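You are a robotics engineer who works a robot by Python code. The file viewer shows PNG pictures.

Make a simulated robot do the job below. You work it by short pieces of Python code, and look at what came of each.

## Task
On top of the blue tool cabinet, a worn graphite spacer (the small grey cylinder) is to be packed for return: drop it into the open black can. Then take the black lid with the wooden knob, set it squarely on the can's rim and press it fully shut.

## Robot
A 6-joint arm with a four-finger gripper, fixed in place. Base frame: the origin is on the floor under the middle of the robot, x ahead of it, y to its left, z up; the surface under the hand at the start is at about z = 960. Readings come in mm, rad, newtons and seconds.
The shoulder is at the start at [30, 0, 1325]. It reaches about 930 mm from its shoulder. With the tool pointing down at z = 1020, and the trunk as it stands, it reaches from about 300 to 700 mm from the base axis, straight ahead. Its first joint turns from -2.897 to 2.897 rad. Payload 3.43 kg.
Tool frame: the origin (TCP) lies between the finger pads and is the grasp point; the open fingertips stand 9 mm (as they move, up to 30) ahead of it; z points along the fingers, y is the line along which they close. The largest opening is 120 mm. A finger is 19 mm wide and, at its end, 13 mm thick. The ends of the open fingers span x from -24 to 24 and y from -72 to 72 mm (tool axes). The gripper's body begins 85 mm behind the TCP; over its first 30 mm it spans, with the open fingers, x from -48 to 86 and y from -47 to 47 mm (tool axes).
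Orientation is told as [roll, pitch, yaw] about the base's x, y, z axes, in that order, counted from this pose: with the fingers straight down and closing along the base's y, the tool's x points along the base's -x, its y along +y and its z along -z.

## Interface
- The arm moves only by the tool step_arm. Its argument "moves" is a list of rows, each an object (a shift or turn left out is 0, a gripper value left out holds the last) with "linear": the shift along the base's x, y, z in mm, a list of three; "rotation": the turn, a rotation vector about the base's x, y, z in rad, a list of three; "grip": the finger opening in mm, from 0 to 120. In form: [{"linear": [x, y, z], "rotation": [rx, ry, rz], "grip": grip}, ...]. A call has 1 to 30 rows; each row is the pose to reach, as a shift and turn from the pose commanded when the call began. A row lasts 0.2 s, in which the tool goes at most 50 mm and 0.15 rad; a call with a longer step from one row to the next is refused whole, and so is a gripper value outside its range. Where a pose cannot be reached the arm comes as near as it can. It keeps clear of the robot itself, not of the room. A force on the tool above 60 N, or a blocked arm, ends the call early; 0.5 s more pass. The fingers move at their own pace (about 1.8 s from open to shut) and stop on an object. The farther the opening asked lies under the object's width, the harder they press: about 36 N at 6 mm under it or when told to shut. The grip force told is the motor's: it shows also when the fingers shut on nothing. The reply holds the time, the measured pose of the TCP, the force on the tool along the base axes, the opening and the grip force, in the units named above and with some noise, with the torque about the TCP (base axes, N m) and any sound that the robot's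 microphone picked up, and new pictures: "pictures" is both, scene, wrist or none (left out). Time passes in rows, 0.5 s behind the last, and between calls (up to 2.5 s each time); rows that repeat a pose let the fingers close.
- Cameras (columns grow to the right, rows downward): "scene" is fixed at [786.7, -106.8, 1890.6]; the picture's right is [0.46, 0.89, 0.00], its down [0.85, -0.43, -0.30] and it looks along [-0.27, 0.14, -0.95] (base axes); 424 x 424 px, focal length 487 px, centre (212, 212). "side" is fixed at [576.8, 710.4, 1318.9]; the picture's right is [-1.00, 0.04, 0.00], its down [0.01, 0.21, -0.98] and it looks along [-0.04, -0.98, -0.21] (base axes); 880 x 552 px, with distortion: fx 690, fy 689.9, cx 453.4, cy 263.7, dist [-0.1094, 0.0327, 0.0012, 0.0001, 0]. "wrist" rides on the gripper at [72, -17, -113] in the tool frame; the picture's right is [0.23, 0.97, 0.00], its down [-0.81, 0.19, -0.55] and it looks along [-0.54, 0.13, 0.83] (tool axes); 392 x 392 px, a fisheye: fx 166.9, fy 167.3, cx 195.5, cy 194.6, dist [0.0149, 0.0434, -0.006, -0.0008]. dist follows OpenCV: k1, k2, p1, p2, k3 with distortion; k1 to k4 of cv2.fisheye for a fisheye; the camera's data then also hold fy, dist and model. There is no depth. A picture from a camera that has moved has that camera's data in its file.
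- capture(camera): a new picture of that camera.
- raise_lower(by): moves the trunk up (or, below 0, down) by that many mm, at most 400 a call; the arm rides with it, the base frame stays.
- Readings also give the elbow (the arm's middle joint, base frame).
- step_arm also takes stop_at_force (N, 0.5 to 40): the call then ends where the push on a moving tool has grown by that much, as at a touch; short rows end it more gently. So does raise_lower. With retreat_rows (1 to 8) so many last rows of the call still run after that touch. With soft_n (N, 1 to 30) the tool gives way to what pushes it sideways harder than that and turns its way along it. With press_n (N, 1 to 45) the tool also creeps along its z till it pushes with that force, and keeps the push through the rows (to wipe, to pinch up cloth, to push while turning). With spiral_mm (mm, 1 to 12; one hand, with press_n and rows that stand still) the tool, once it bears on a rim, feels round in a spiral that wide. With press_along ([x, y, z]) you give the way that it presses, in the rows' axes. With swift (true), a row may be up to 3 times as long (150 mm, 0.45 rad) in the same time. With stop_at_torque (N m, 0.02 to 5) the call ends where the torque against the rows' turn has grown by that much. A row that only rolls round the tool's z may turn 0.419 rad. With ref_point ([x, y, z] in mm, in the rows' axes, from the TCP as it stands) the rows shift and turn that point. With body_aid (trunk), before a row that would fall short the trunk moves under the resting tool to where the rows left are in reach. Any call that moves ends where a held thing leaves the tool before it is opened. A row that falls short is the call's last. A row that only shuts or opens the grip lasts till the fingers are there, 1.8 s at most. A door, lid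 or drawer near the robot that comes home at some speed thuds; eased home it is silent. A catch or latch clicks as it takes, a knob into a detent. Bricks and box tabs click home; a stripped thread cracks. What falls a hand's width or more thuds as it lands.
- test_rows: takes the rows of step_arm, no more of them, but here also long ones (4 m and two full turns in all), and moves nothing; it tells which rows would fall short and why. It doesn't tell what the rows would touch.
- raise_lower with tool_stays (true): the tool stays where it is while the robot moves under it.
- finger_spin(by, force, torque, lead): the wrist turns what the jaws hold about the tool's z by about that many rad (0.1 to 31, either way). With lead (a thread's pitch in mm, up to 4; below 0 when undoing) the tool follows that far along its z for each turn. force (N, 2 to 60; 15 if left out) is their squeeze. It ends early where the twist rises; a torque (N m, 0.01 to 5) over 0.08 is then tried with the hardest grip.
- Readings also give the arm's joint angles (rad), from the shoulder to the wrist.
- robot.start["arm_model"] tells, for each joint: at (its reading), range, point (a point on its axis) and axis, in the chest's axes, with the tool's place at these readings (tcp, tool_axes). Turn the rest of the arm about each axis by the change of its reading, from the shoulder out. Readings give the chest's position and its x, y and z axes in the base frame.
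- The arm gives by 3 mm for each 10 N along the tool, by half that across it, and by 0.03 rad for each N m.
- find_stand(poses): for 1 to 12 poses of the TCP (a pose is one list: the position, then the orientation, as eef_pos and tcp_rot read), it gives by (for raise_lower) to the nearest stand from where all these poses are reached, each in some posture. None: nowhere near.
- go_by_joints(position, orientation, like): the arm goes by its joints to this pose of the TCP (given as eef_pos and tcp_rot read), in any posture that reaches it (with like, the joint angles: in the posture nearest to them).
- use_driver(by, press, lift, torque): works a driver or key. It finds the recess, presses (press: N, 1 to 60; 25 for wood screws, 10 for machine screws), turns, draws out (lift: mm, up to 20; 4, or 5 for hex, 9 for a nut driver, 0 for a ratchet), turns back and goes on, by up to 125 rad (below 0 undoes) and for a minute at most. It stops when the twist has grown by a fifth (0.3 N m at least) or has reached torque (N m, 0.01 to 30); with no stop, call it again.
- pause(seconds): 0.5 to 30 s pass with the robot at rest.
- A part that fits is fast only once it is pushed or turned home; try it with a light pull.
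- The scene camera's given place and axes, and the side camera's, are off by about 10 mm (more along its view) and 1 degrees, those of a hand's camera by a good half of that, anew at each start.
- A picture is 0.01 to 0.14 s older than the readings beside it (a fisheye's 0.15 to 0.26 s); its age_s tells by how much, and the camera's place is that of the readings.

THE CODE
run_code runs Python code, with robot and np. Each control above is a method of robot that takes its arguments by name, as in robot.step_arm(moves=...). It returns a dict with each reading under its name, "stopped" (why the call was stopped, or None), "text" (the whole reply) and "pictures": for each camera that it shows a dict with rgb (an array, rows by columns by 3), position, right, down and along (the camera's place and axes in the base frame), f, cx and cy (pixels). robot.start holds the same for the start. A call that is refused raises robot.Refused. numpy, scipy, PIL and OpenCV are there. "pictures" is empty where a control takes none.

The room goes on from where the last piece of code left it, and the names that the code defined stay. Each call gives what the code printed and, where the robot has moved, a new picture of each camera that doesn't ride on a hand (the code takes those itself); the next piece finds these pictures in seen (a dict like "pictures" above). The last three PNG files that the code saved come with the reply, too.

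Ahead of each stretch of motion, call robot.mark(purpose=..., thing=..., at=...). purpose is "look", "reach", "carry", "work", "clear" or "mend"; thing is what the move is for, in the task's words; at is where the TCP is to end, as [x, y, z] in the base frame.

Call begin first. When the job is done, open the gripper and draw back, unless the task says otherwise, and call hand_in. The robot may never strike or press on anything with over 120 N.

Request:
begin()

```text
The code runs in /workdir/runs/start0.
clock: 0.0
eef_pos: [514.0, 22.7, 1357.3]
tcp_rot: [-0.001, 0.0, -0.001]
force: [0.5, -0.2, -0.7]
wrist_torque: [0.02, -0.03, 0.05]
width: 119.5
grasp_force: 0.1
joint angles: [-0.045, 0.361, 0.0, 1.438, 0.0, 1.342, 0.045]
elbow: [189.2, 5.3, 1643.0]
trunk travel left (down, up): [-236.0, 204.0]
chest position: [-0.5, 0.2, 1325.3]
chest axes: [[1.0, 0.0, 0.0], [0.0, 1.0, 0.0], [0.0, 0.0, 1.0]]
at 0 s; pictures: scene, side
```

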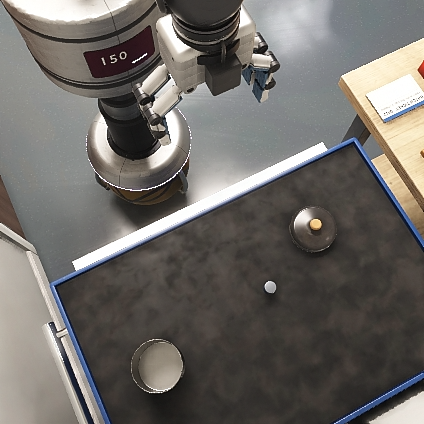

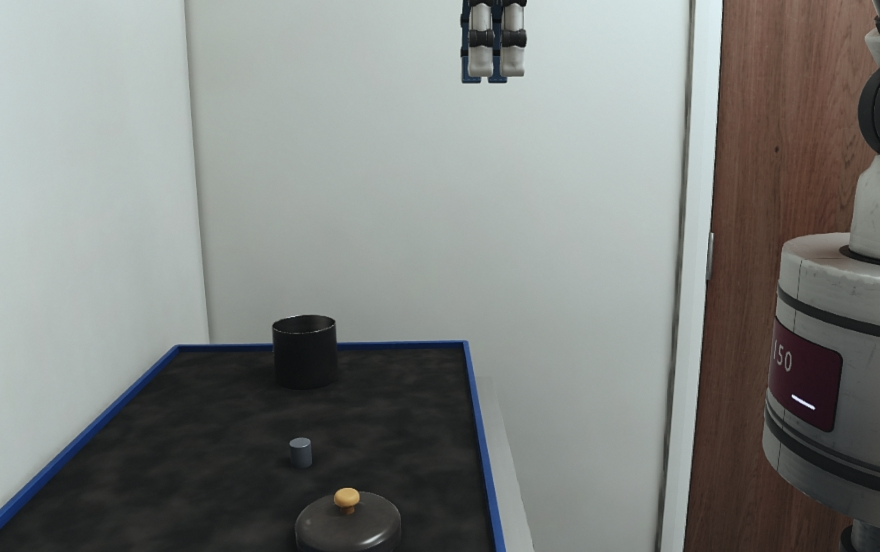

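```python
from PIL import Image
import cv2
print({k:v for k,v in robot.start.items() if k not in('pictures','text')})
P0=dict(robot.start['pictures'])
for k,v in P0.items(): print(k,{a:b for a,b in v.items() if a!='rgb'})
r=robot.capture(camera='wrist'); P0['wrist']=r['pictures']['wrist']
print({a:b for a,b in P0['wrist'].items() if a!='rgb'})
def save(p,name,box=None,s=3,gam=1.0):
    a=p['rgb'] if isinstance(p,dict) else p
    a=np.asarray(a).astype(float)
    a=(255*(a/255)**gam).clip(0,255).astype(np.uint8)
    im=Image.fromarray(a)
    if box: im=im.crop(box)
    im.resize((int(im.width*s),int(im.height*s)),Image.BICUBIC).save(name)
save(P0['scene'],'scene.png',s=2.5,gam=.7);save(P0['side'],'side.png',(200,290,500,552),s=4,gam=.7);save(P0['wrist'],'wrist.png',s=2.5,gam=.8)
```

```text
{'stopped': None, 'clock': 0.0, 'eef_pos': [514.0, 22.7, 1357.3], 'tcp_rot': [-0.001, 0.0, -0.001], 'force': [0.5, -0.2, -0.7], 'wrist_torque': [0.02, -0.03, 0.05], 'width': 119.5, 'grasp_force': 0.1, 'joint angles': [-0.045, 0.361, 0.0, 1.438, 0.0, 1.342, 0.045], 'elbow': [189.2, 5.3, 1643.0], 'trunk travel left (down, up)': [-236.0, 204.0], 'chest position': [-0.5, 0.2, 1325.3], 'chest axes': [[1.0, 0.0, 0.0], [0.0, 1.0, 0.0], [0.0, 0.0, 1.0]], 'arm_model': {'at': [-0.04485, 0.36076, 0.0, 1.4378, 0.0, 1.34286, 0.04485], 'range': [[-2.86234, 2.86234], [-1.46608, 2.05949], [0.0, 0.0], [0.03491, 2.56563], [-2.86234, 2.86234], [-2.00713, 2.00713], [-3.00197, 3.00197]], 'point': [[30.0, 0.0, -163.8], [30.0, 0.0, 0.0], [67.4, 1.7, 99.2], [189.3, 7.1, 317.8], [299.3, 12.1, 330.2], [515.3, 21.8, 280.1], [515.3, 21.8, 210.1]], 'axis': [[0.0, 0.0, -1.0], [-0.0448, 0.999, 0.0], [0.0, 0.0, 0.0], [-0.0448, 0.999, 0.0], [0.9732, 0.0436, -0.2259], [-0.0448, 0.999, -0.0001], [0.0001, -0.0001, -1.0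]], 'slides': [False, False, False, False, False, False, False], 'tcp': [515.3, 21.7, 32.1], 'tool_axes': [[-1.0, -0.0001, -0.0001], [-0.0001, 1.0, -0.0001], [0.0001, -0.0001, -1.0]]}}
scene {'position': array([ 786.7, -106.8, 1890.6]), 'right': array([0.4551, 0.8904, 0.    ]), 'down': array([ 0.8489, -0.4339, -0.3019]), 'along': array([-0.2688,  0.1374, -0.9533]), 'f': 487.3, 'cx': 212.0, 'cy': 212.0, 'age_s': 0.019}
wrist {'position': array([ 442.3,    3.7, 1469.2]), 'right': array([-2.306e-01,  9.730e-01,  2.000e-04]), 'down': array([0.8113, 0.1921, 0.5522]), 'along': array([ 0.5373,  0.1274, -0.8337]), 'f': 166.9, 'cx': 195.5, 'cy': 194.6, 'fy': 167.3, 'dist': array([ 0.0149,  0.0434, -0.006 , -0.0008]), 'model': 'fisheye', 'age_s': 0.182}
side {'position': array([ 576.8,  710.4, 1318.9]), 'right': array([-0.9992,  0.0411,  0.    ]), 'down': array([ 0.0087,  0.2119, -0.9773]), 'along': array([-0.0402, -0.9764, -0.212 ]), 'f': 690.0, 'cx': 453.4, 'cy': 263.7, 'fy': 689.9, 'dist': array([-1.094e-01,  3.270e-02,  1.200e-03,  1.000e-04,  0.000e+00]), 'model': 'radial', 'age_s': 0.031}
{'position': array([ 442.3,    3.7, 1469.2]), 'right': array([-2.306e-01,  9.730e-01,  2.000e-04]), 'down': array([0.8113, 0.1921, 0.5522]), 'along': array([ 0.5373,  0.1274, -0.8337]), 'f': 166.9, 'cx': 195.5, 'cy': 194.6, 'fy': 167.3, 'dist': array([ 0.0149,  0.0434, -0.006 , -0.0008]), 'model': 'fisheye', 'age_s': 0.182}
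at 0 s; pictures: scene.png, side.png, wrist.png
```

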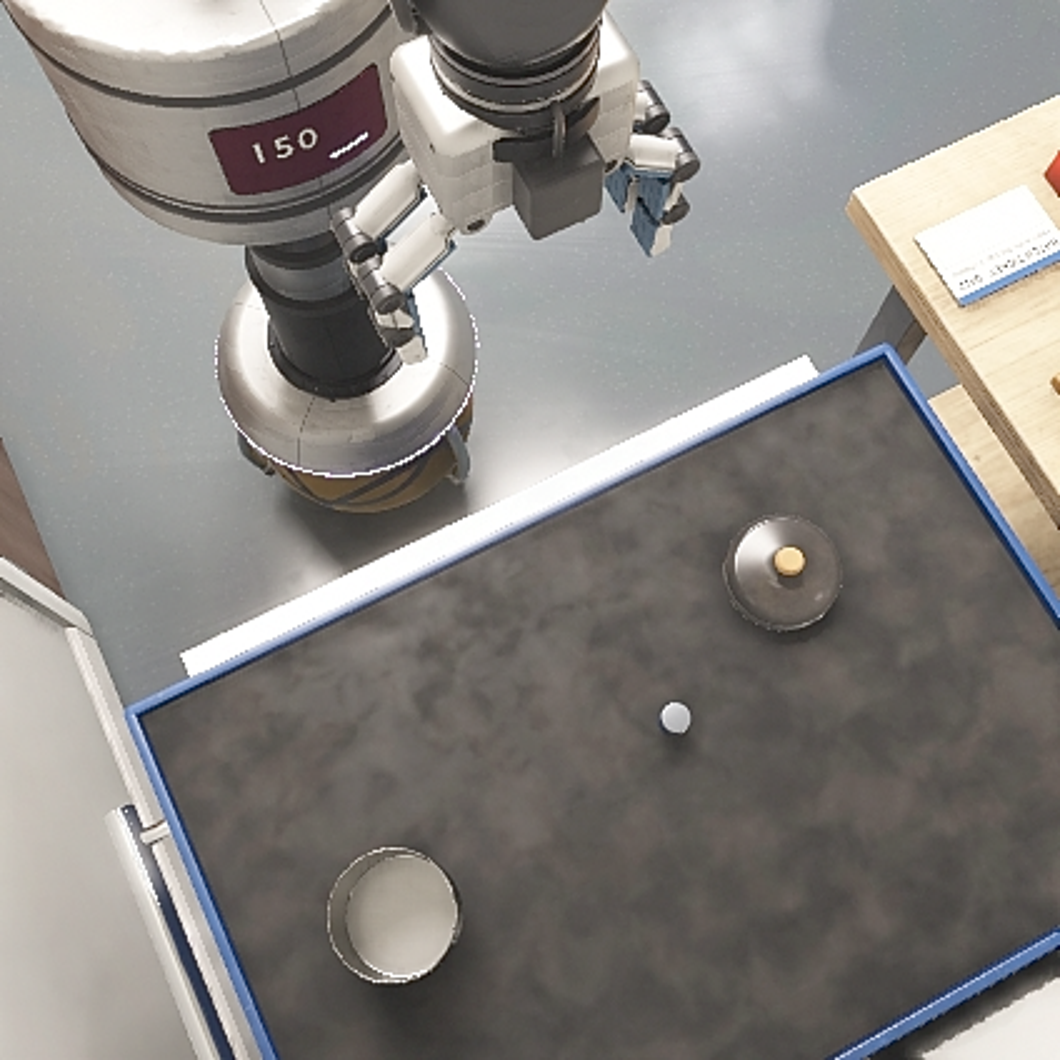

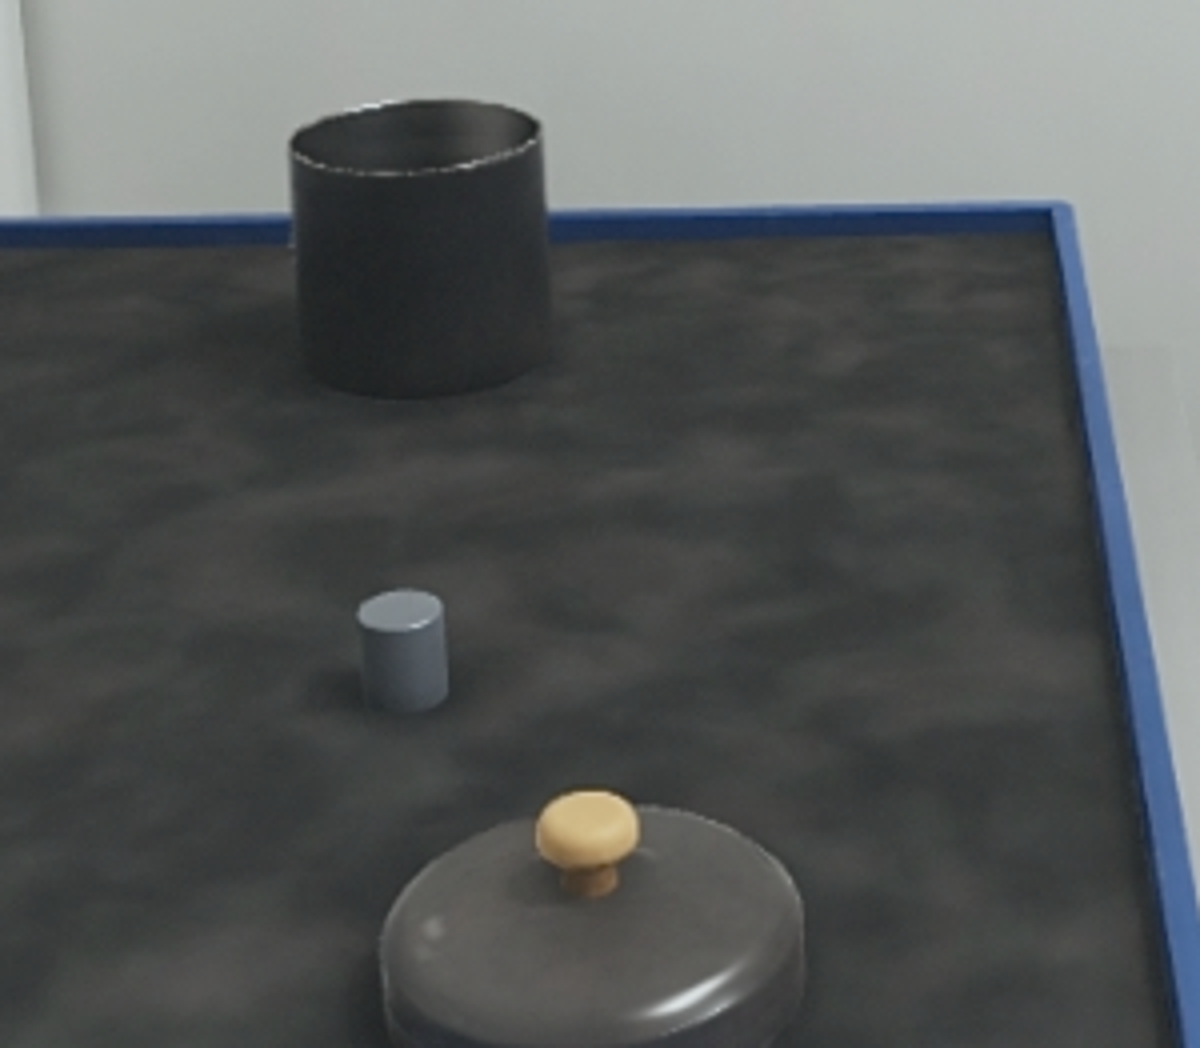

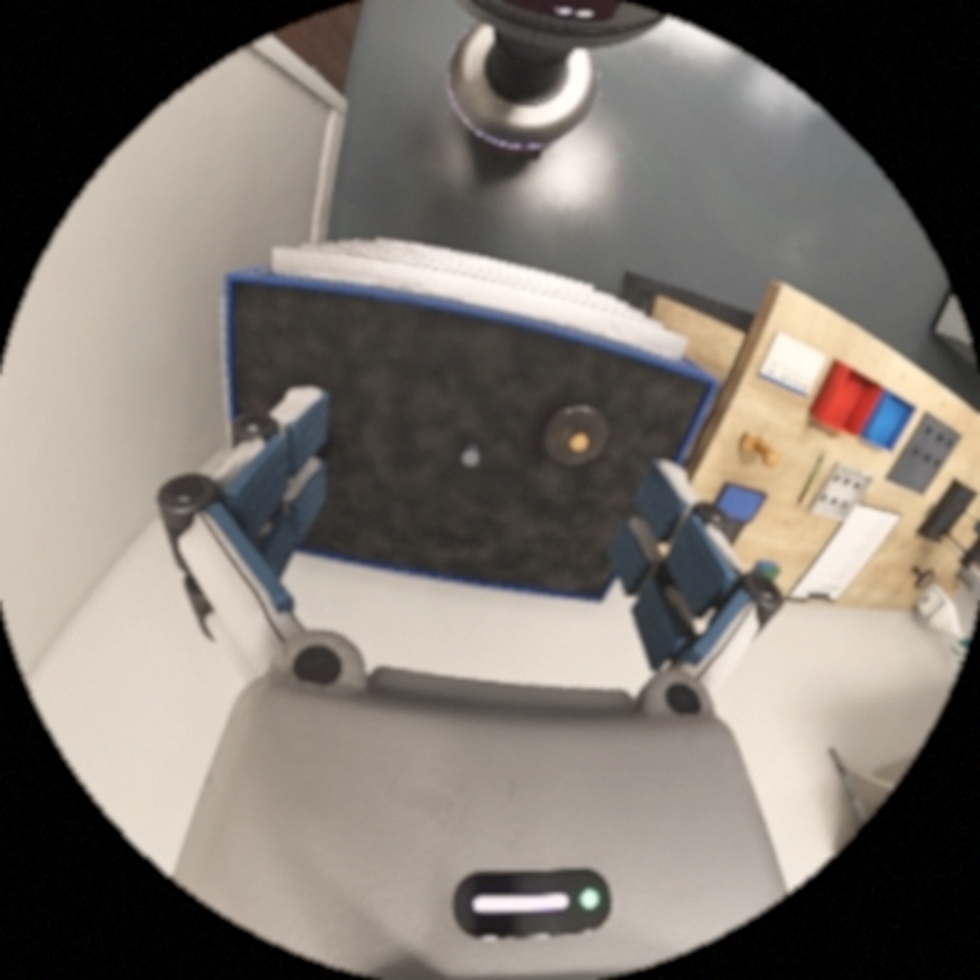

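```python
from scipy.optimize import least_squares
from scipy.spatial.transform import Rotation as Rot
def camR(c): 
    R=np.array([c['right'],c['down'],c['along']],float)
    u,_,vt=np.linalg.svd(R); return u@vt
def proj(c,X):
    X=np.atleast_2d(X).astype(float)
    q=(X-c['position'])@camR(c).T
    m=c.get('model'); f=c['f']; fy=c.get('fy',f)
    if m=='fisheye':
        r=np.hypot(q[:,0],q[:,1]); th=np.arctan2(r,q[:,2]); k=c['dist']
        td=th*(1+k[0]*th**2+k[1]*th**4+k[2]*th**6+k[3]*th**8)
        x=q[:,0]/np.maximum(r,1e-9)*td; y=q[:,1]/np.maximum(r,1e-9)*td
    else:
        x=q[:,0]/q[:,2]; y=q[:,1]/q[:,2]
        if m=='radial':
            k1,k2,p1,p2,k3=c['dist']; r2=x*x+y*y; g=1+k1*r2+k2*r2**2+k3*r2**3
            x,y=x*g+2*p1*x*y+p2*(r2+2*x*x), y*g+p1*(r2+2*y*y)+2*p2*x*y
    return np.c_[c['cx']+f*x,c['cy']+fy*y]
def ray(c,u,v):
    K=np.array([[c['f'],0,c['cx']],[0,c.get('fy',c['f']),c['cy']],[0,0,1]],float)
    p=np.array([[[u,v]]],float); m=c.get('model')
    if m=='fisheye': n=cv2.fisheye.undistortPoints(p,K,np.array(c['dist'],float))[0,0]
    elif m=='radial': n=cv2.undistortPoints(p,K,np.array(c['dist'],float))[0,0]
    else: n=[(u-c['cx'])/c['f'],(v-c['cy'])/c['f']]
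    d=camR(c).T@np.array([n[0],n[1],1]); return d/np.linalg.norm(d)
def onz(c,u,v,z):
    d=ray(c,u,v); return c['position']+d*(z-c['position'][2])/d[2]
def tri(obs):
    A=np.zeros((3,3));b=np.zeros(3)
    for c,u,v in obs:
        d=ray(c,u,v);M=np.eye(3)-np.outer(d,d);A+=M;b+=M@c['position']
    X=np.linalg.solve(A,b); return X,[ (proj(c,X)[0]-[u,v]).round(1) for c,u,v in obs]
np.set_printoptions(precision=2,suppress=True)
S,D,W=P0['scene'],P0['side'],P0['wrist']
print('spacer top',tri([(S,270,287),(D,300,442),(W,188,182.5)]))
print('knob top',tri([(S,315.5,224),(D,346.5,494),(W,231,176.5)]))
print('can rim',tri([(S,157.5,366),(D,303.5,323.5)]))
print('corner',tri([(S,51,284),(D,467,341),(W,91,109)]))
def avg(cam,n=8):
    L=[robot.capture(camera=cam)['pictures'][cam] for i in range(n)]
    c=dict(L[-1]); c['rgb']=np.mean([l['rgb'].astype(float) for l in L],0)
    for k in('position','right','down','along'): c[k]=np.mean([l[k] for l in L],0)
    return c
save(S,'a.png',(120,325,200,405),s=12,gam=.7)
save(S,'b.png',(250,195,350,305),s=9,gam=.7)
save(D,'c.png',(255,300,355,400),s=10,gam=.55)
```

```text
spacer top (array([710.92,  47.56, 987.02]), [array([-2.4,  1.4]), array([-1. , -1.1]), array([1.7, 0. ])])
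knob top (array([ 648.25,  177.19, 1002.47]), [array([-3.3,  2.5]), array([-1.7, -1.1]), array([2.5, 0.1])])
can rim (array([ 744.02, -187.3 , 1042.86]), [array([-0.4, -0.5]), array([-0.8,  0.1])])
corner (array([ 518.9 , -308.45,  976.63]), [array([0.6, 0.4]), array([-3.3, -1.2]), array([ 0.4, -2. ])])
at 0 s; pictures: a.png, b.png, c.png
```

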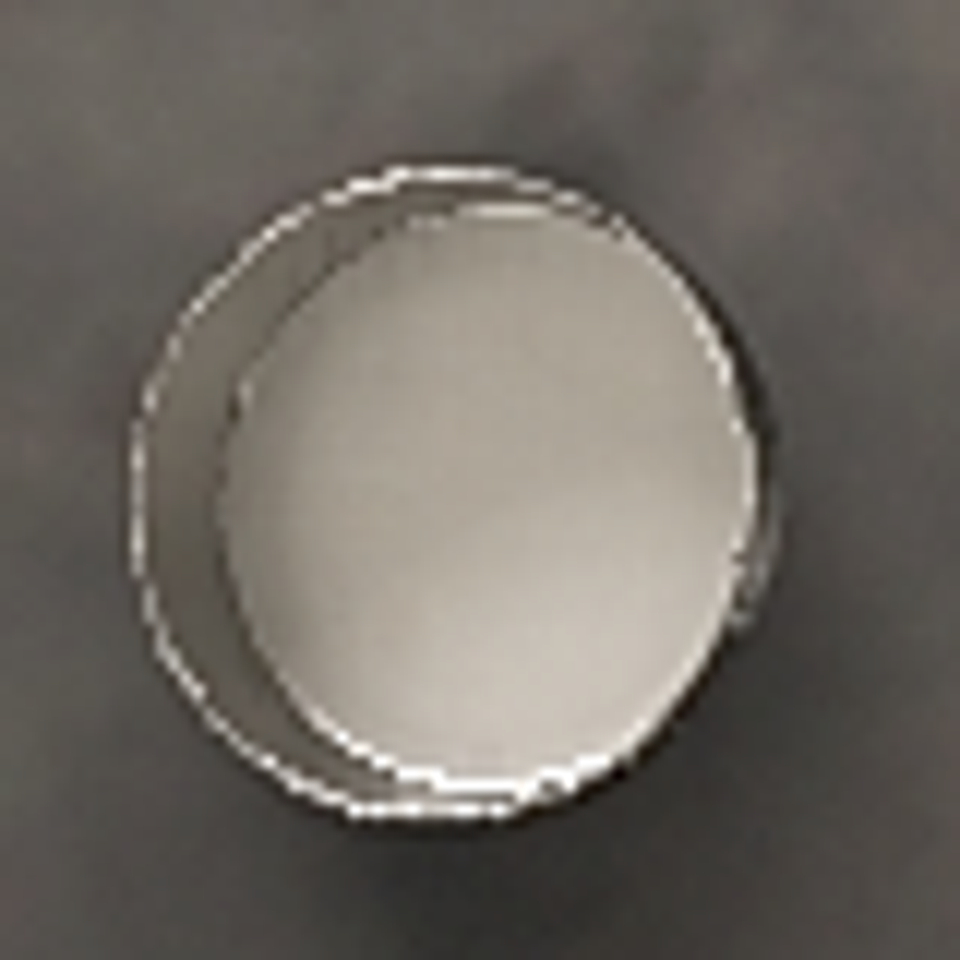

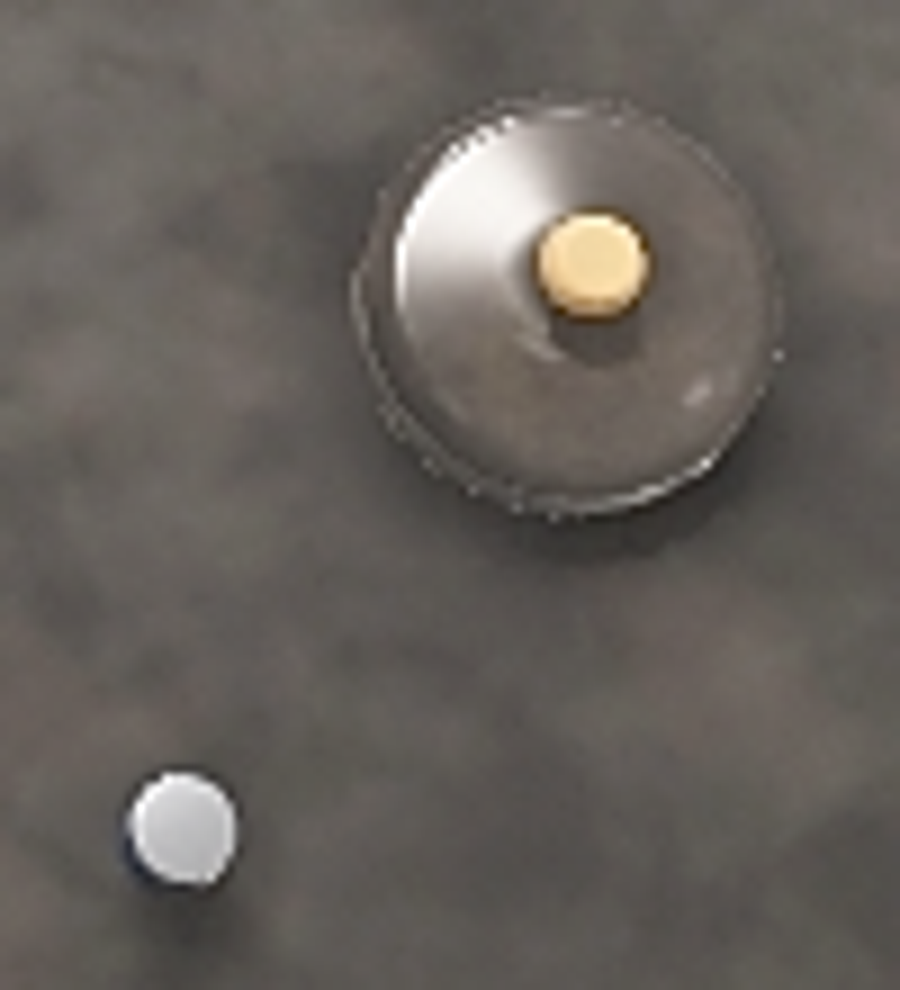

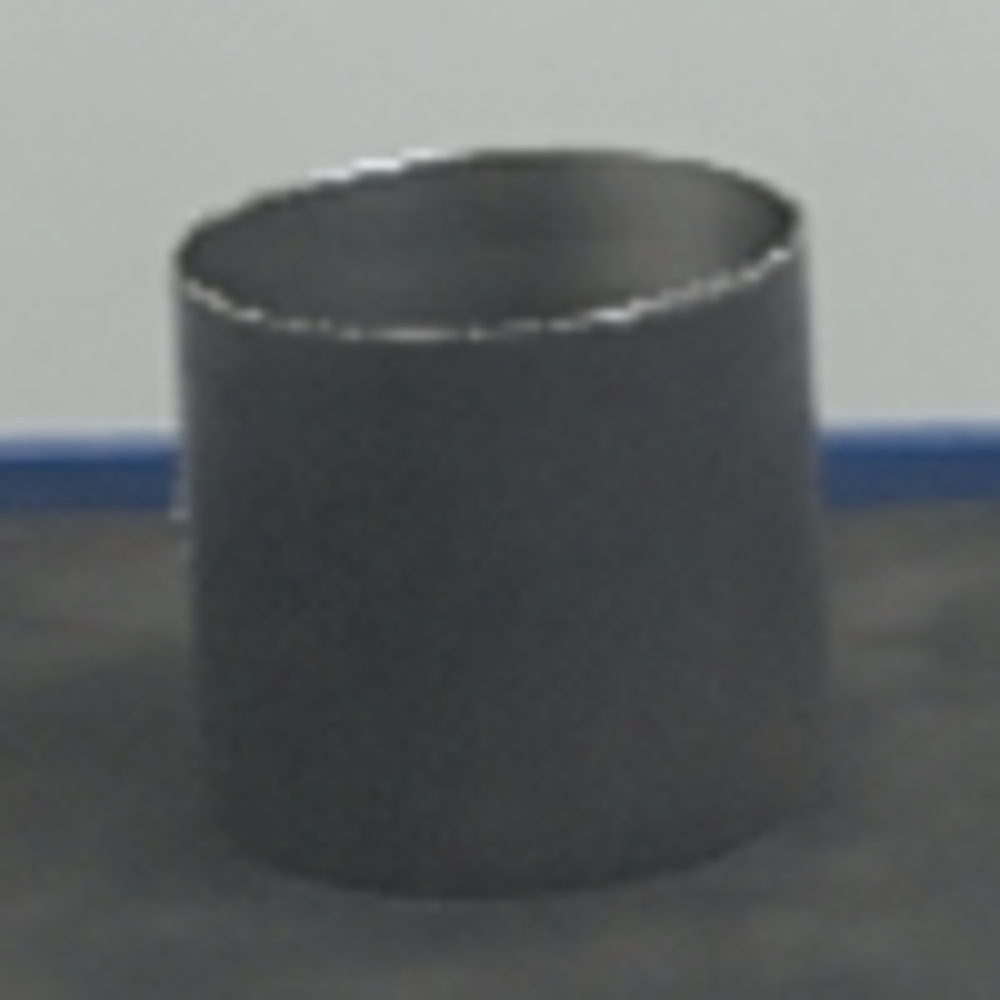

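```python
poses=[[711,48,975,0,0,0],[711,48,1100,0,0,0],[750,-190,1130,0,0,0],[750,-190,1020,0,0,0],[648,177,990,0,0,0],[648,177,1130,0,0,0]]
print(robot.find_stand(poses=poses))
poses2=[[730,48,975,0,0,0],[770,-195,1170,0,0,0],[770,-195,1000,0,0,0],[648,177,990,0,0,0]]
print(robot.find_stand(poses=poses2))
print(robot.test_rows(moves=[{'linear':[197,25,-380]},{'linear':[230,-210,-280]}]))
am=robot.start['arm_model'];p=np.array(am['point'])
print(np.linalg.norm(p[3]-p[1]),np.linalg.norm(p[5]-p[3]))
```

```text
{'stopped': None, 'text': 'by: None', 'by': None, 'pictures': {}}
{'stopped': None, 'text': 'by: None', 'by': None, 'pictures': {}}
{'stopped': None, 'text': 'would fall short: row 1, 2 (row 1: the arm is stretched; short by 13.0 mm and 0.0 rad; no clear posture reaches the last pose from here; it does with the tool turned by [0.0, -0.524, 0.0] rad about the base axes; with body_aid the robot looks for a place from which the rows are in reach)', 'would fall short': 'row 1, 2 (row 1: the arm is stretched; short by 13.0 mm and 0.0 rad; no clear posture reaches the last pose from here; it does with the tool turned by [0.0, -0.524, 0.0] rad about the base axes; with body_aid the robot looks for a place from which the rows are in reach)', 'pictures': {}}
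355.56116210857454 328.5017199346146
at 0 s; pictures: scene, side
```

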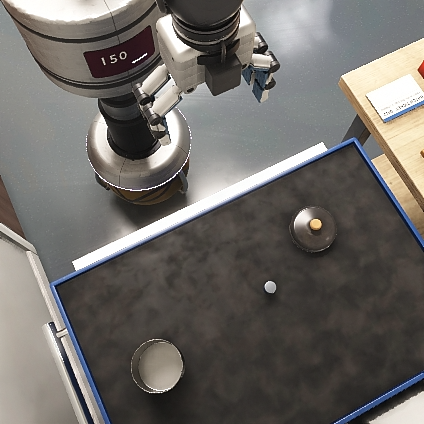

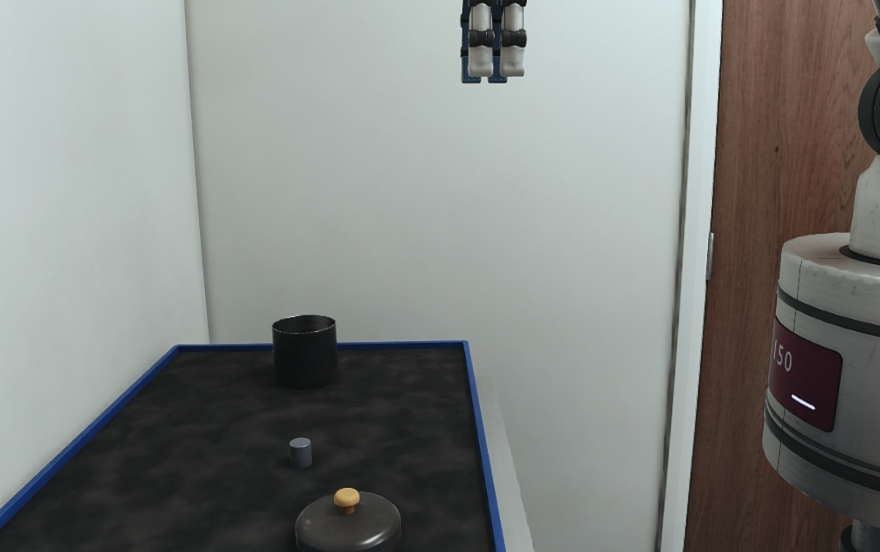

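```python
S0=avg('scene',6);D0=avg('side',6);W0=avg('wrist',6)
from PIL import ImageDraw
def show(c,name,box,s,gam=.7,pts=None,lines=None,grid=10):
    a=(255*(np.asarray(c['rgb'],float)/255)**gam).clip(0,255).astype(np.uint8)
    im=Image.fromarray(a).crop(box); im=im.resize((int(im.width*s),int(im.height*s)),Image.BICUBIC); d=ImageDraw.Draw(im)
    T=lambda p:((p[0]+.5-box[0])*s,(p[1]+.5-box[1])*s)
    if grid:
        for u in range(-(-box[0]//grid)*grid,box[2],grid):
            x=T((u,0))[0]; d.line([(x,0),(x,8)],fill='yellow'); d.text((x+2,8),str(u),fill='yellow')
        for v in range(-(-box[1]//grid)*grid,box[3],grid):
            y=T((0,v))[1]; d.line([(0,y),(8,y)],fill='yellow'); d.text((10,y-5),str(v),fill='yellow')
    if pts is not None:
        for p in pts:
            x,y=T(p); d.ellipse([x-1.5,y-1.5,x+1.5,y+1.5],fill='red')
    for L in lines or []:
        d.line([T(p) for p in L],fill='lime')
    im.save(name)
tips=np.array([[514+x,22.7+y,1357.3-9] for x in(-24,-5,5,24) for y in(-72,-60,60,72)])
show(D0,'a.png',(440,0,550,100),9,pts=proj(D0,tips))
show(D0,'b.png',(280,425,415,552),8,gam=.6)
show(W0,'c.png',(50,90,330,300),4,gam=.7,pts=proj(W0,tips),grid=20)
```

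```text
at 0 s; pictures: a.png, b.png, c.png
```

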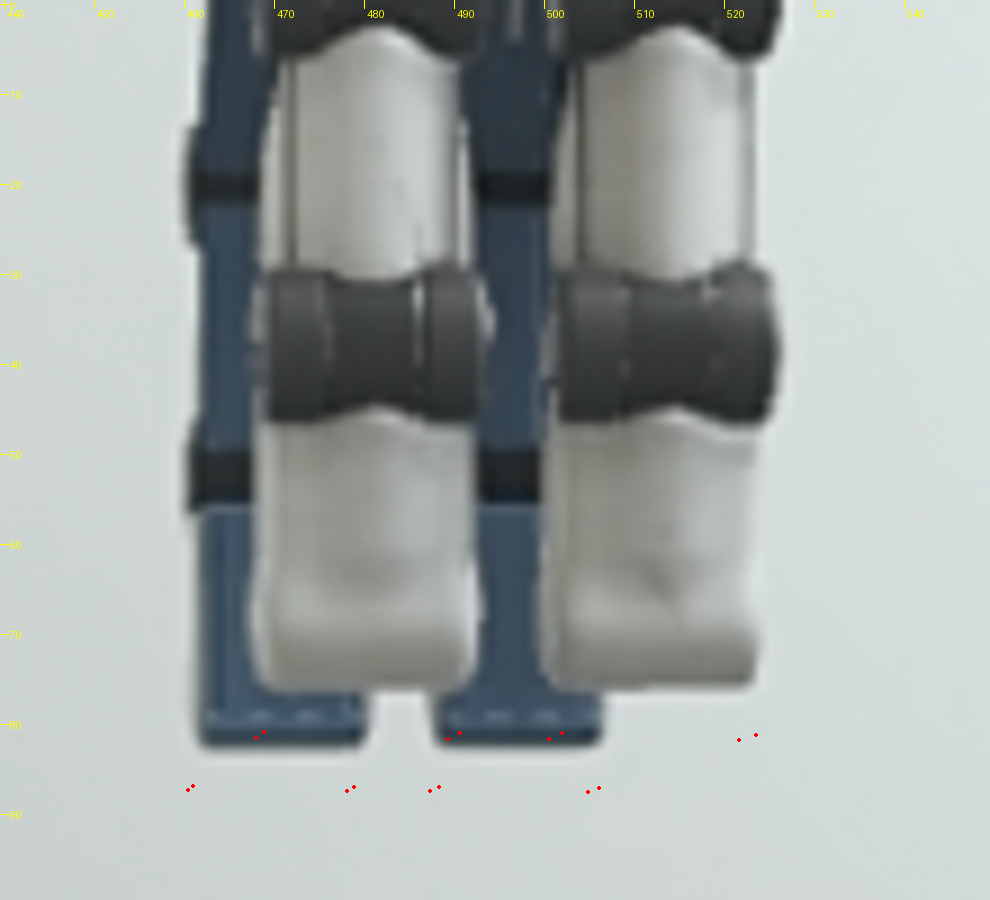

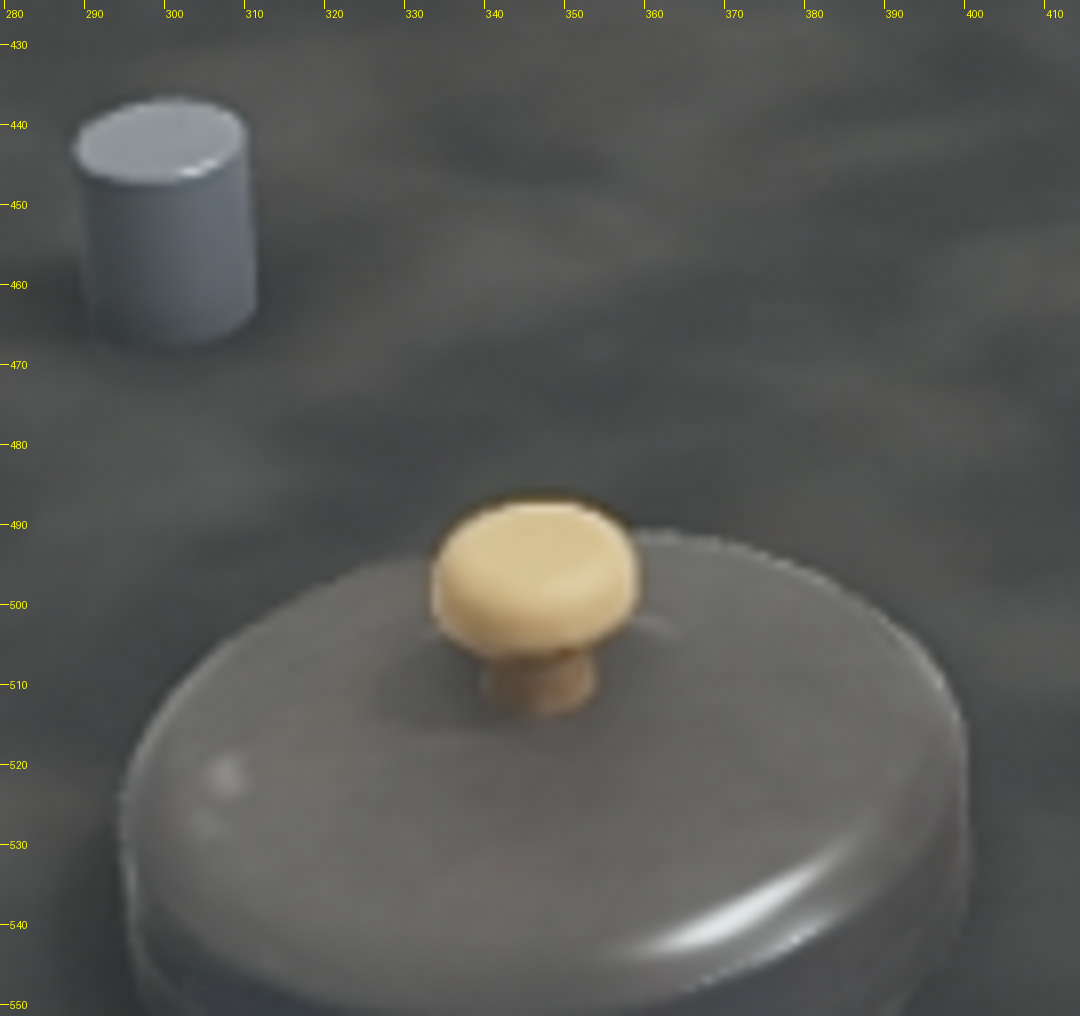

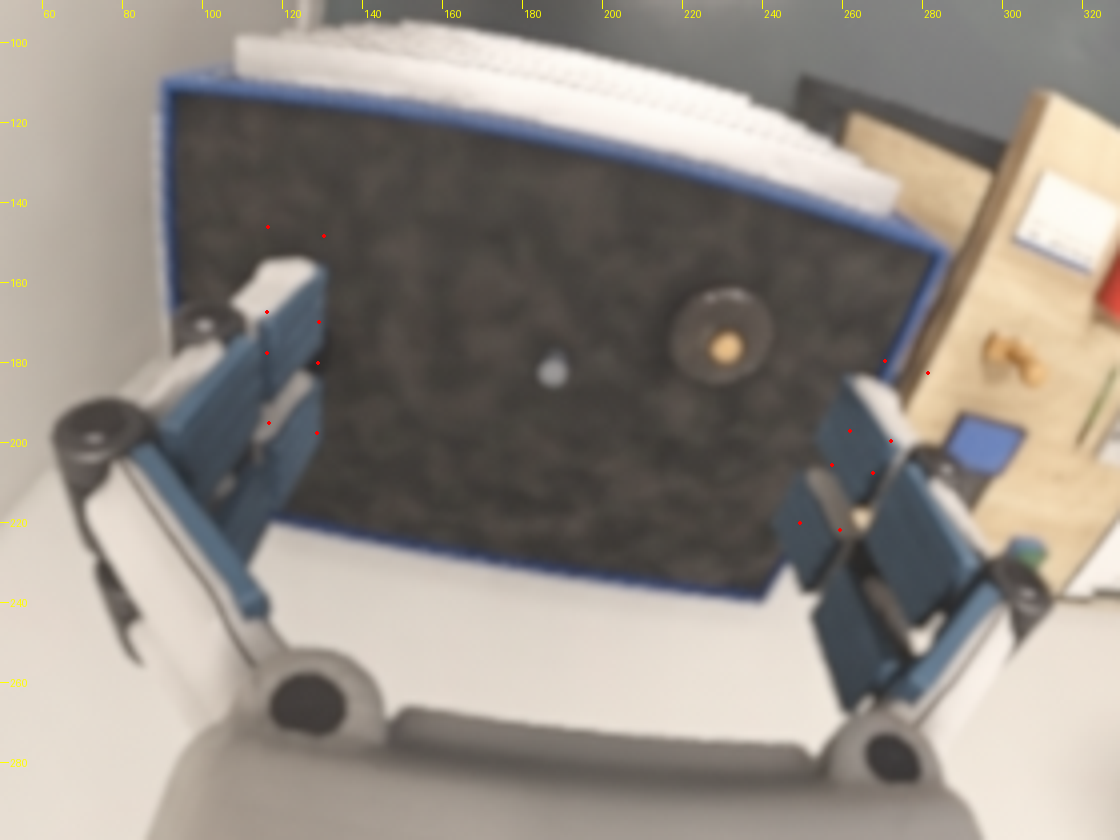

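```python
from scipy.spatial.transform import Slerp
from scipy.interpolate import CubicSpline
cmd={'p':np.array([514.5,22.2,1357.3]),'R':Rot.identity(),'g':120.}
def E(pitch,yaw,roll=0): return Rot.from_euler('xyz',[roll,pitch,yaw])
def bez(pts,t):
    pts=[np.array(p,float) for p in pts]
    while len(pts)>1: pts=[(1-t)*a+t*b for a,b in zip(pts[:-1],pts[1:])]
    return pts[0]
def rows_to(p,R=None,g=None,via=(),v=40,n=None,rspan=(0,1),gspan=(0,1)):
    R=R if R is not None else cmd['R']
    C=np.array([bez([cmd['p'],*via,p],t) for t in np.linspace(0,1,400)])
    s=np.r_[0,np.cumsum(np.linalg.norm(np.diff(C,axis=0),axis=1))]
    rv=(R*cmd['R'].inv()).as_rotvec()
    n=n or int(max(2,np.ceil(1.5*s[-1]/v),np.ceil(1.5*np.linalg.norm(rv)/.12/(rspan[1]-rspan[0]))))
    rows=[]
    for i in range(1,n+1):
        t=i/n; e=3*t*t-2*t**3
        q=np.array([np.interp(e*s[-1],s,C[:,k]) for k in range(3)])
        tr=np.clip((t-rspan[0])/(rspan[1]-rspan[0]),0,1); er=3*tr*tr-2*tr**3
        row={'linear':(q-cmd['p']).tolist(),'rotation':(rv*er).tolist()}
        if g is not None and t>gspan[0]: row['grip']=float(g)
        rows.append(row)
    return rows
def rep(r): print({k:r.get(k) for k in('stopped','clock','eef_pos','tcp_rot','force','wrist_torque','width','grasp_force','joint angles','chest position')}, {k:v for k,v in r.items() if k not in('stopped','clock','eef_pos','tcp_rot','force','wrist_torque','width','grasp_force','joint angles','chest position','text','pictures','elbow','chest axes','trunk travel left (down, up)')})
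def go(p,R=None,g=None,extra=(),kw={},**k):
    rows=rows_to(p,R,g,**k)
    for e in extra: rows.append({**rows[-1],**e})
    t=robot.test_rows(moves=rows)
    if 'row' in str(t.get('would fall short','')) and 'no row' not in str(t.get('would fall short','')):
        print('NOT MOVED',t['text']); return None
    r=robot.step_arm(moves=rows,**kw)
    cmd['p']=np.array(p,float)
    if R is not None: cmd['R']=R
    rep(r); return r
print(robot.test_rows(moves=rows_to([687,48,1055],E(-.3,0),50))['text'])
robot.mark(purpose='reach',thing='graphite spacer',at=[704,48,998])
r1=go([687,48,1055],E(-.3,0),50,via=[[650,48,1180]],v=45)
```

```text
every row is in reach
{'stopped': None, 'clock': 2.8, 'eef_pos': [687.5, 48.5, 1054.5], 'tcp_rot': [0.002, -0.296, -0.003], 'force': [1.0, 0.3, -0.5], 'wrist_torque': [-0.02, 0.02, 0.0], 'width': 49.8, 'grasp_force': 0.1, 'joint angles': [-0.082, 1.009, 0.0, 1.293, -0.042, 0.543, 0.117], 'chest position': [-0.3, 0.1, 1325.3]} {"joints allow a turn about the tool's z of": [2.793, -3.142]}
at 3 s; pictures: scene, side
```

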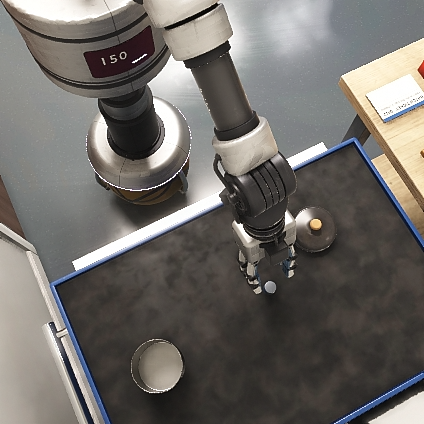

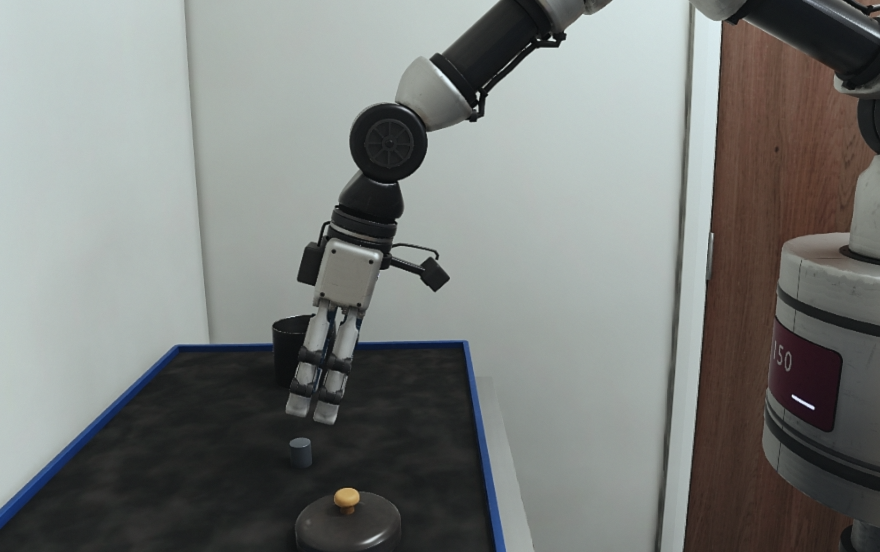

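```python
T0=np.diag([-1.,1,-1])
def snap(n=5):
    o={};ps=[];rs=[];ws=[];fs=[]
    for cam in('scene','side','wrist'):
        L=[]
        for i in range(n):
            r=robot.capture(camera=cam);L.append(r['pictures'][cam])
            if 'eef_pos' in r: ps.append(r['eef_pos']);rs.append(r['tcp_rot']);ws.append(r['width']);fs.append(r['force'])
        c=dict(L[-1]); c['rgb']=np.mean([l['rgb'].astype(float) for l in L],0)
        for k in('position','right','down','along'): c[k]=np.mean([l[k] for l in L],0)
        o[cam]=c
    if ps:
        o['p']=np.mean(ps,0);o['rpy']=np.mean(rs,0);o['w']=np.mean(ws);o['f']=np.mean(fs,0)
        print(o['p'],np.std(ps,0),o['rpy'].round(4).tolist(),o['w'],o['f'])
    else: print(r['text'])
    return o
s1=snap()
if 'p' not in s1: s1.update(p=np.array(r1['eef_pos']),rpy=np.array(r1['tcp_rot']),w=r1['width'])
def toolR(s): return Rot.from_euler('xyz',s['rpy']).as_matrix()@T0
def t2b(s,X): return np.atleast_2d(X)@toolR(s).T+s['p']
tips=t2b(s1,[[x,y,28] for x in(-24,-5,5,24) for y in(-37,-25,25,37)])
show(s1['side'],'a.png',(260,360,370,480),8,pts=proj(s1['side'],tips))
show(s1['scene'],'b.png',(225,235,315,315),10,pts=proj(s1['scene'],tips))
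show(s1['wrist'],'c.png',(0,0,392,392),3,gam=.7,pts=proj(s1['wrist'],tips),grid=20)
print(toolR(s1).T@(s1['wrist']['position']-s1['p']))
```

```text
taken
[  74.18  -16.99 -113.51]
at 3 s; pictures: a.png, b.png, c.png
```

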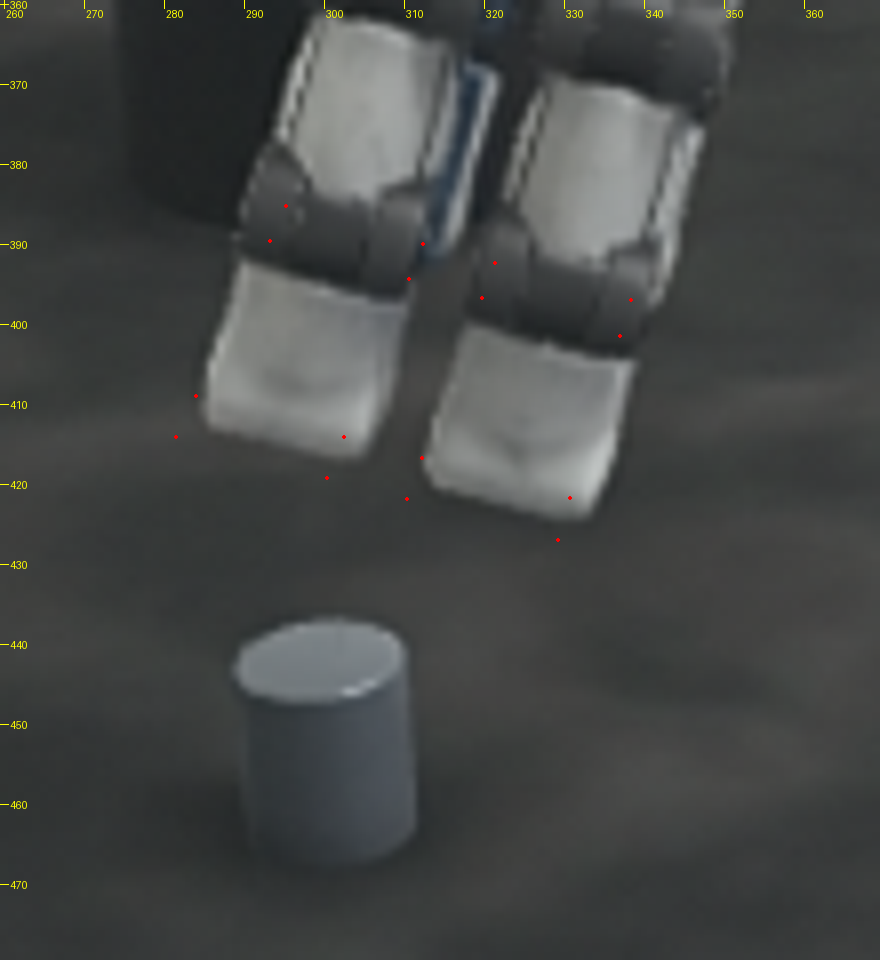

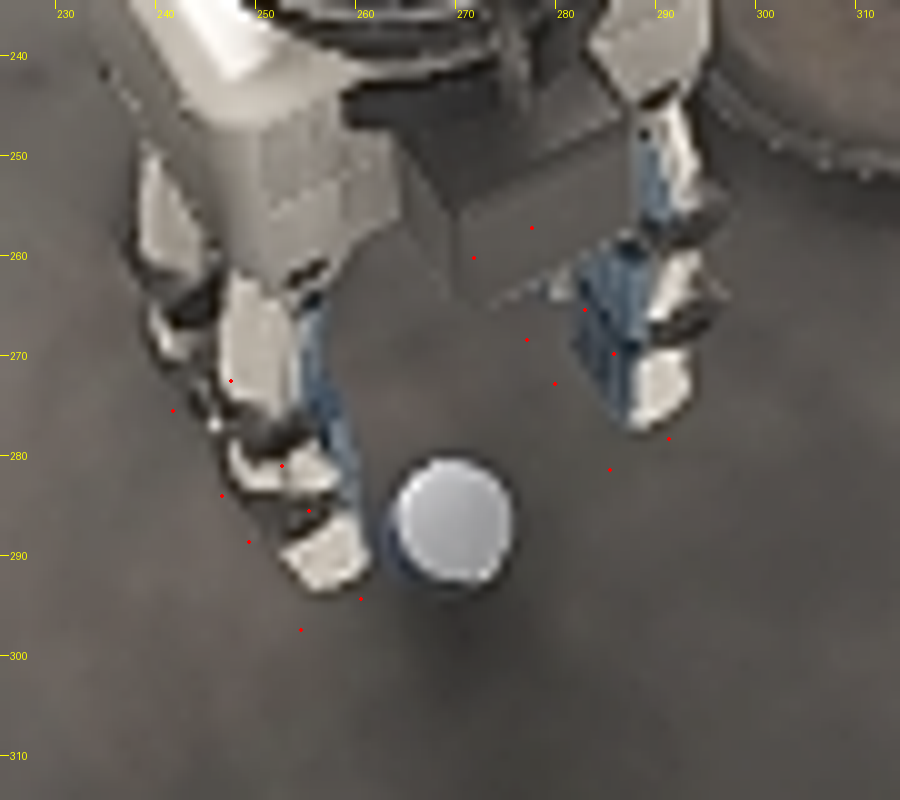

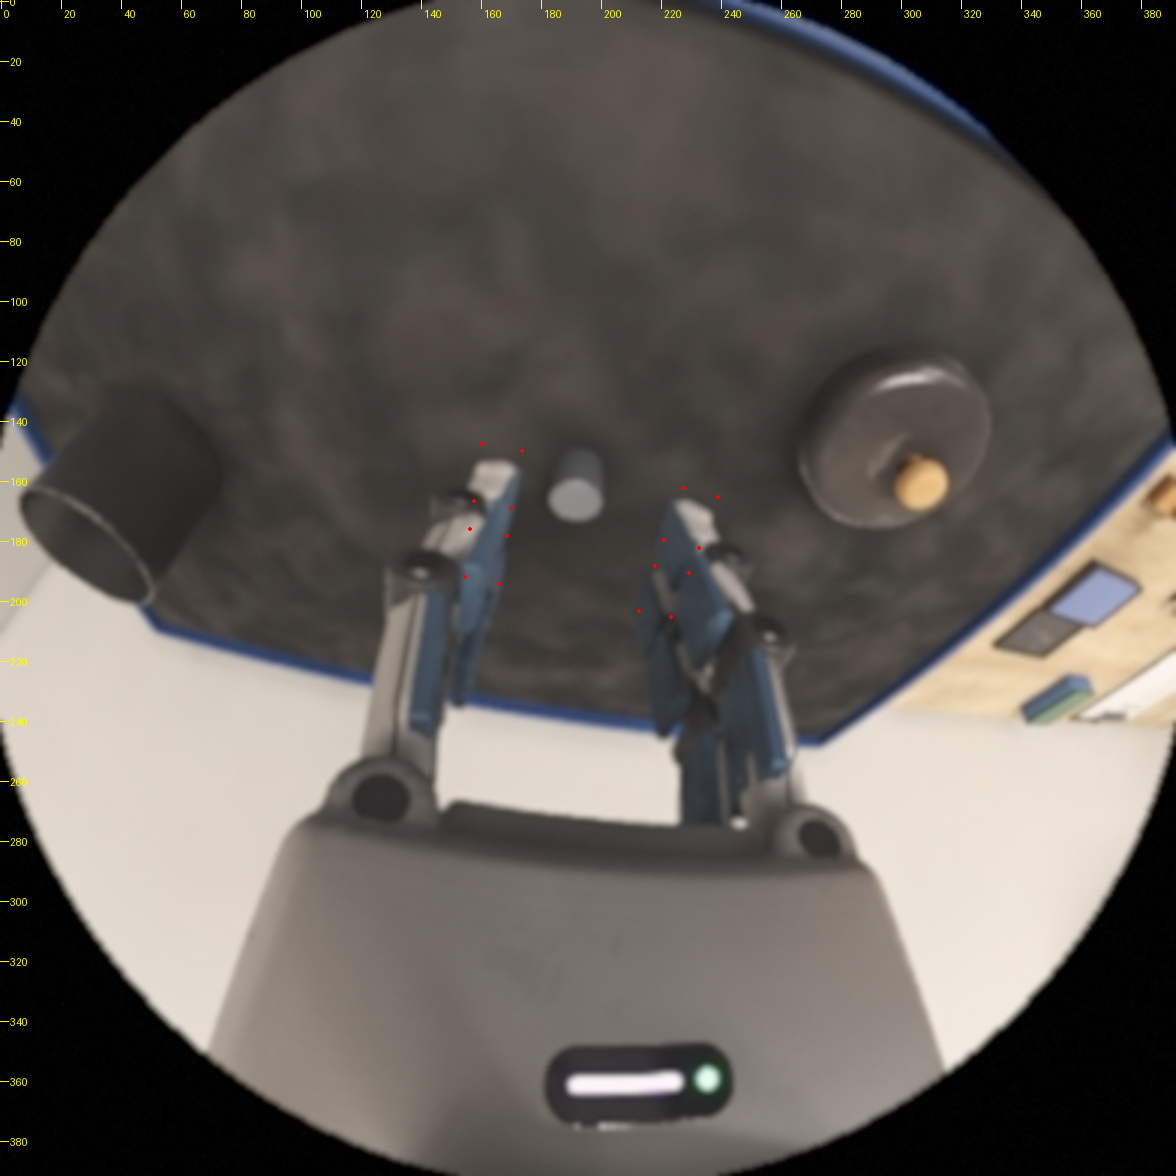

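```python
for i in range(3):
    c=robot.capture(camera='wrist')['pictures']['wrist'];print(c['position'],c['along'].tolist())
print(W0['position'],W0['along'].tolist())
show(s1['wrist'],'a.png',(135,135,255,235),9,gam=.7)
show(s1['wrist'],'b.png',(255,100,345,190),11,gam=.7)
show(s1['wrist'],'c.png',(0,120,90,220),10,gam=.55)
```

```text
[ 583.4   31.6 1141.4] [0.7593, 0.1282, -0.638]
[ 583.4   31.6 1141.4] [0.7593, 0.1282, -0.638]
[ 583.4   31.6 1141.4] [0.7593, 0.1282, -0.638]
[ 442.3    3.7 1469.2] [0.5373, 0.12739999999999999, -0.8337]
at 3 s; pictures: a.png, b.png, c.png
```

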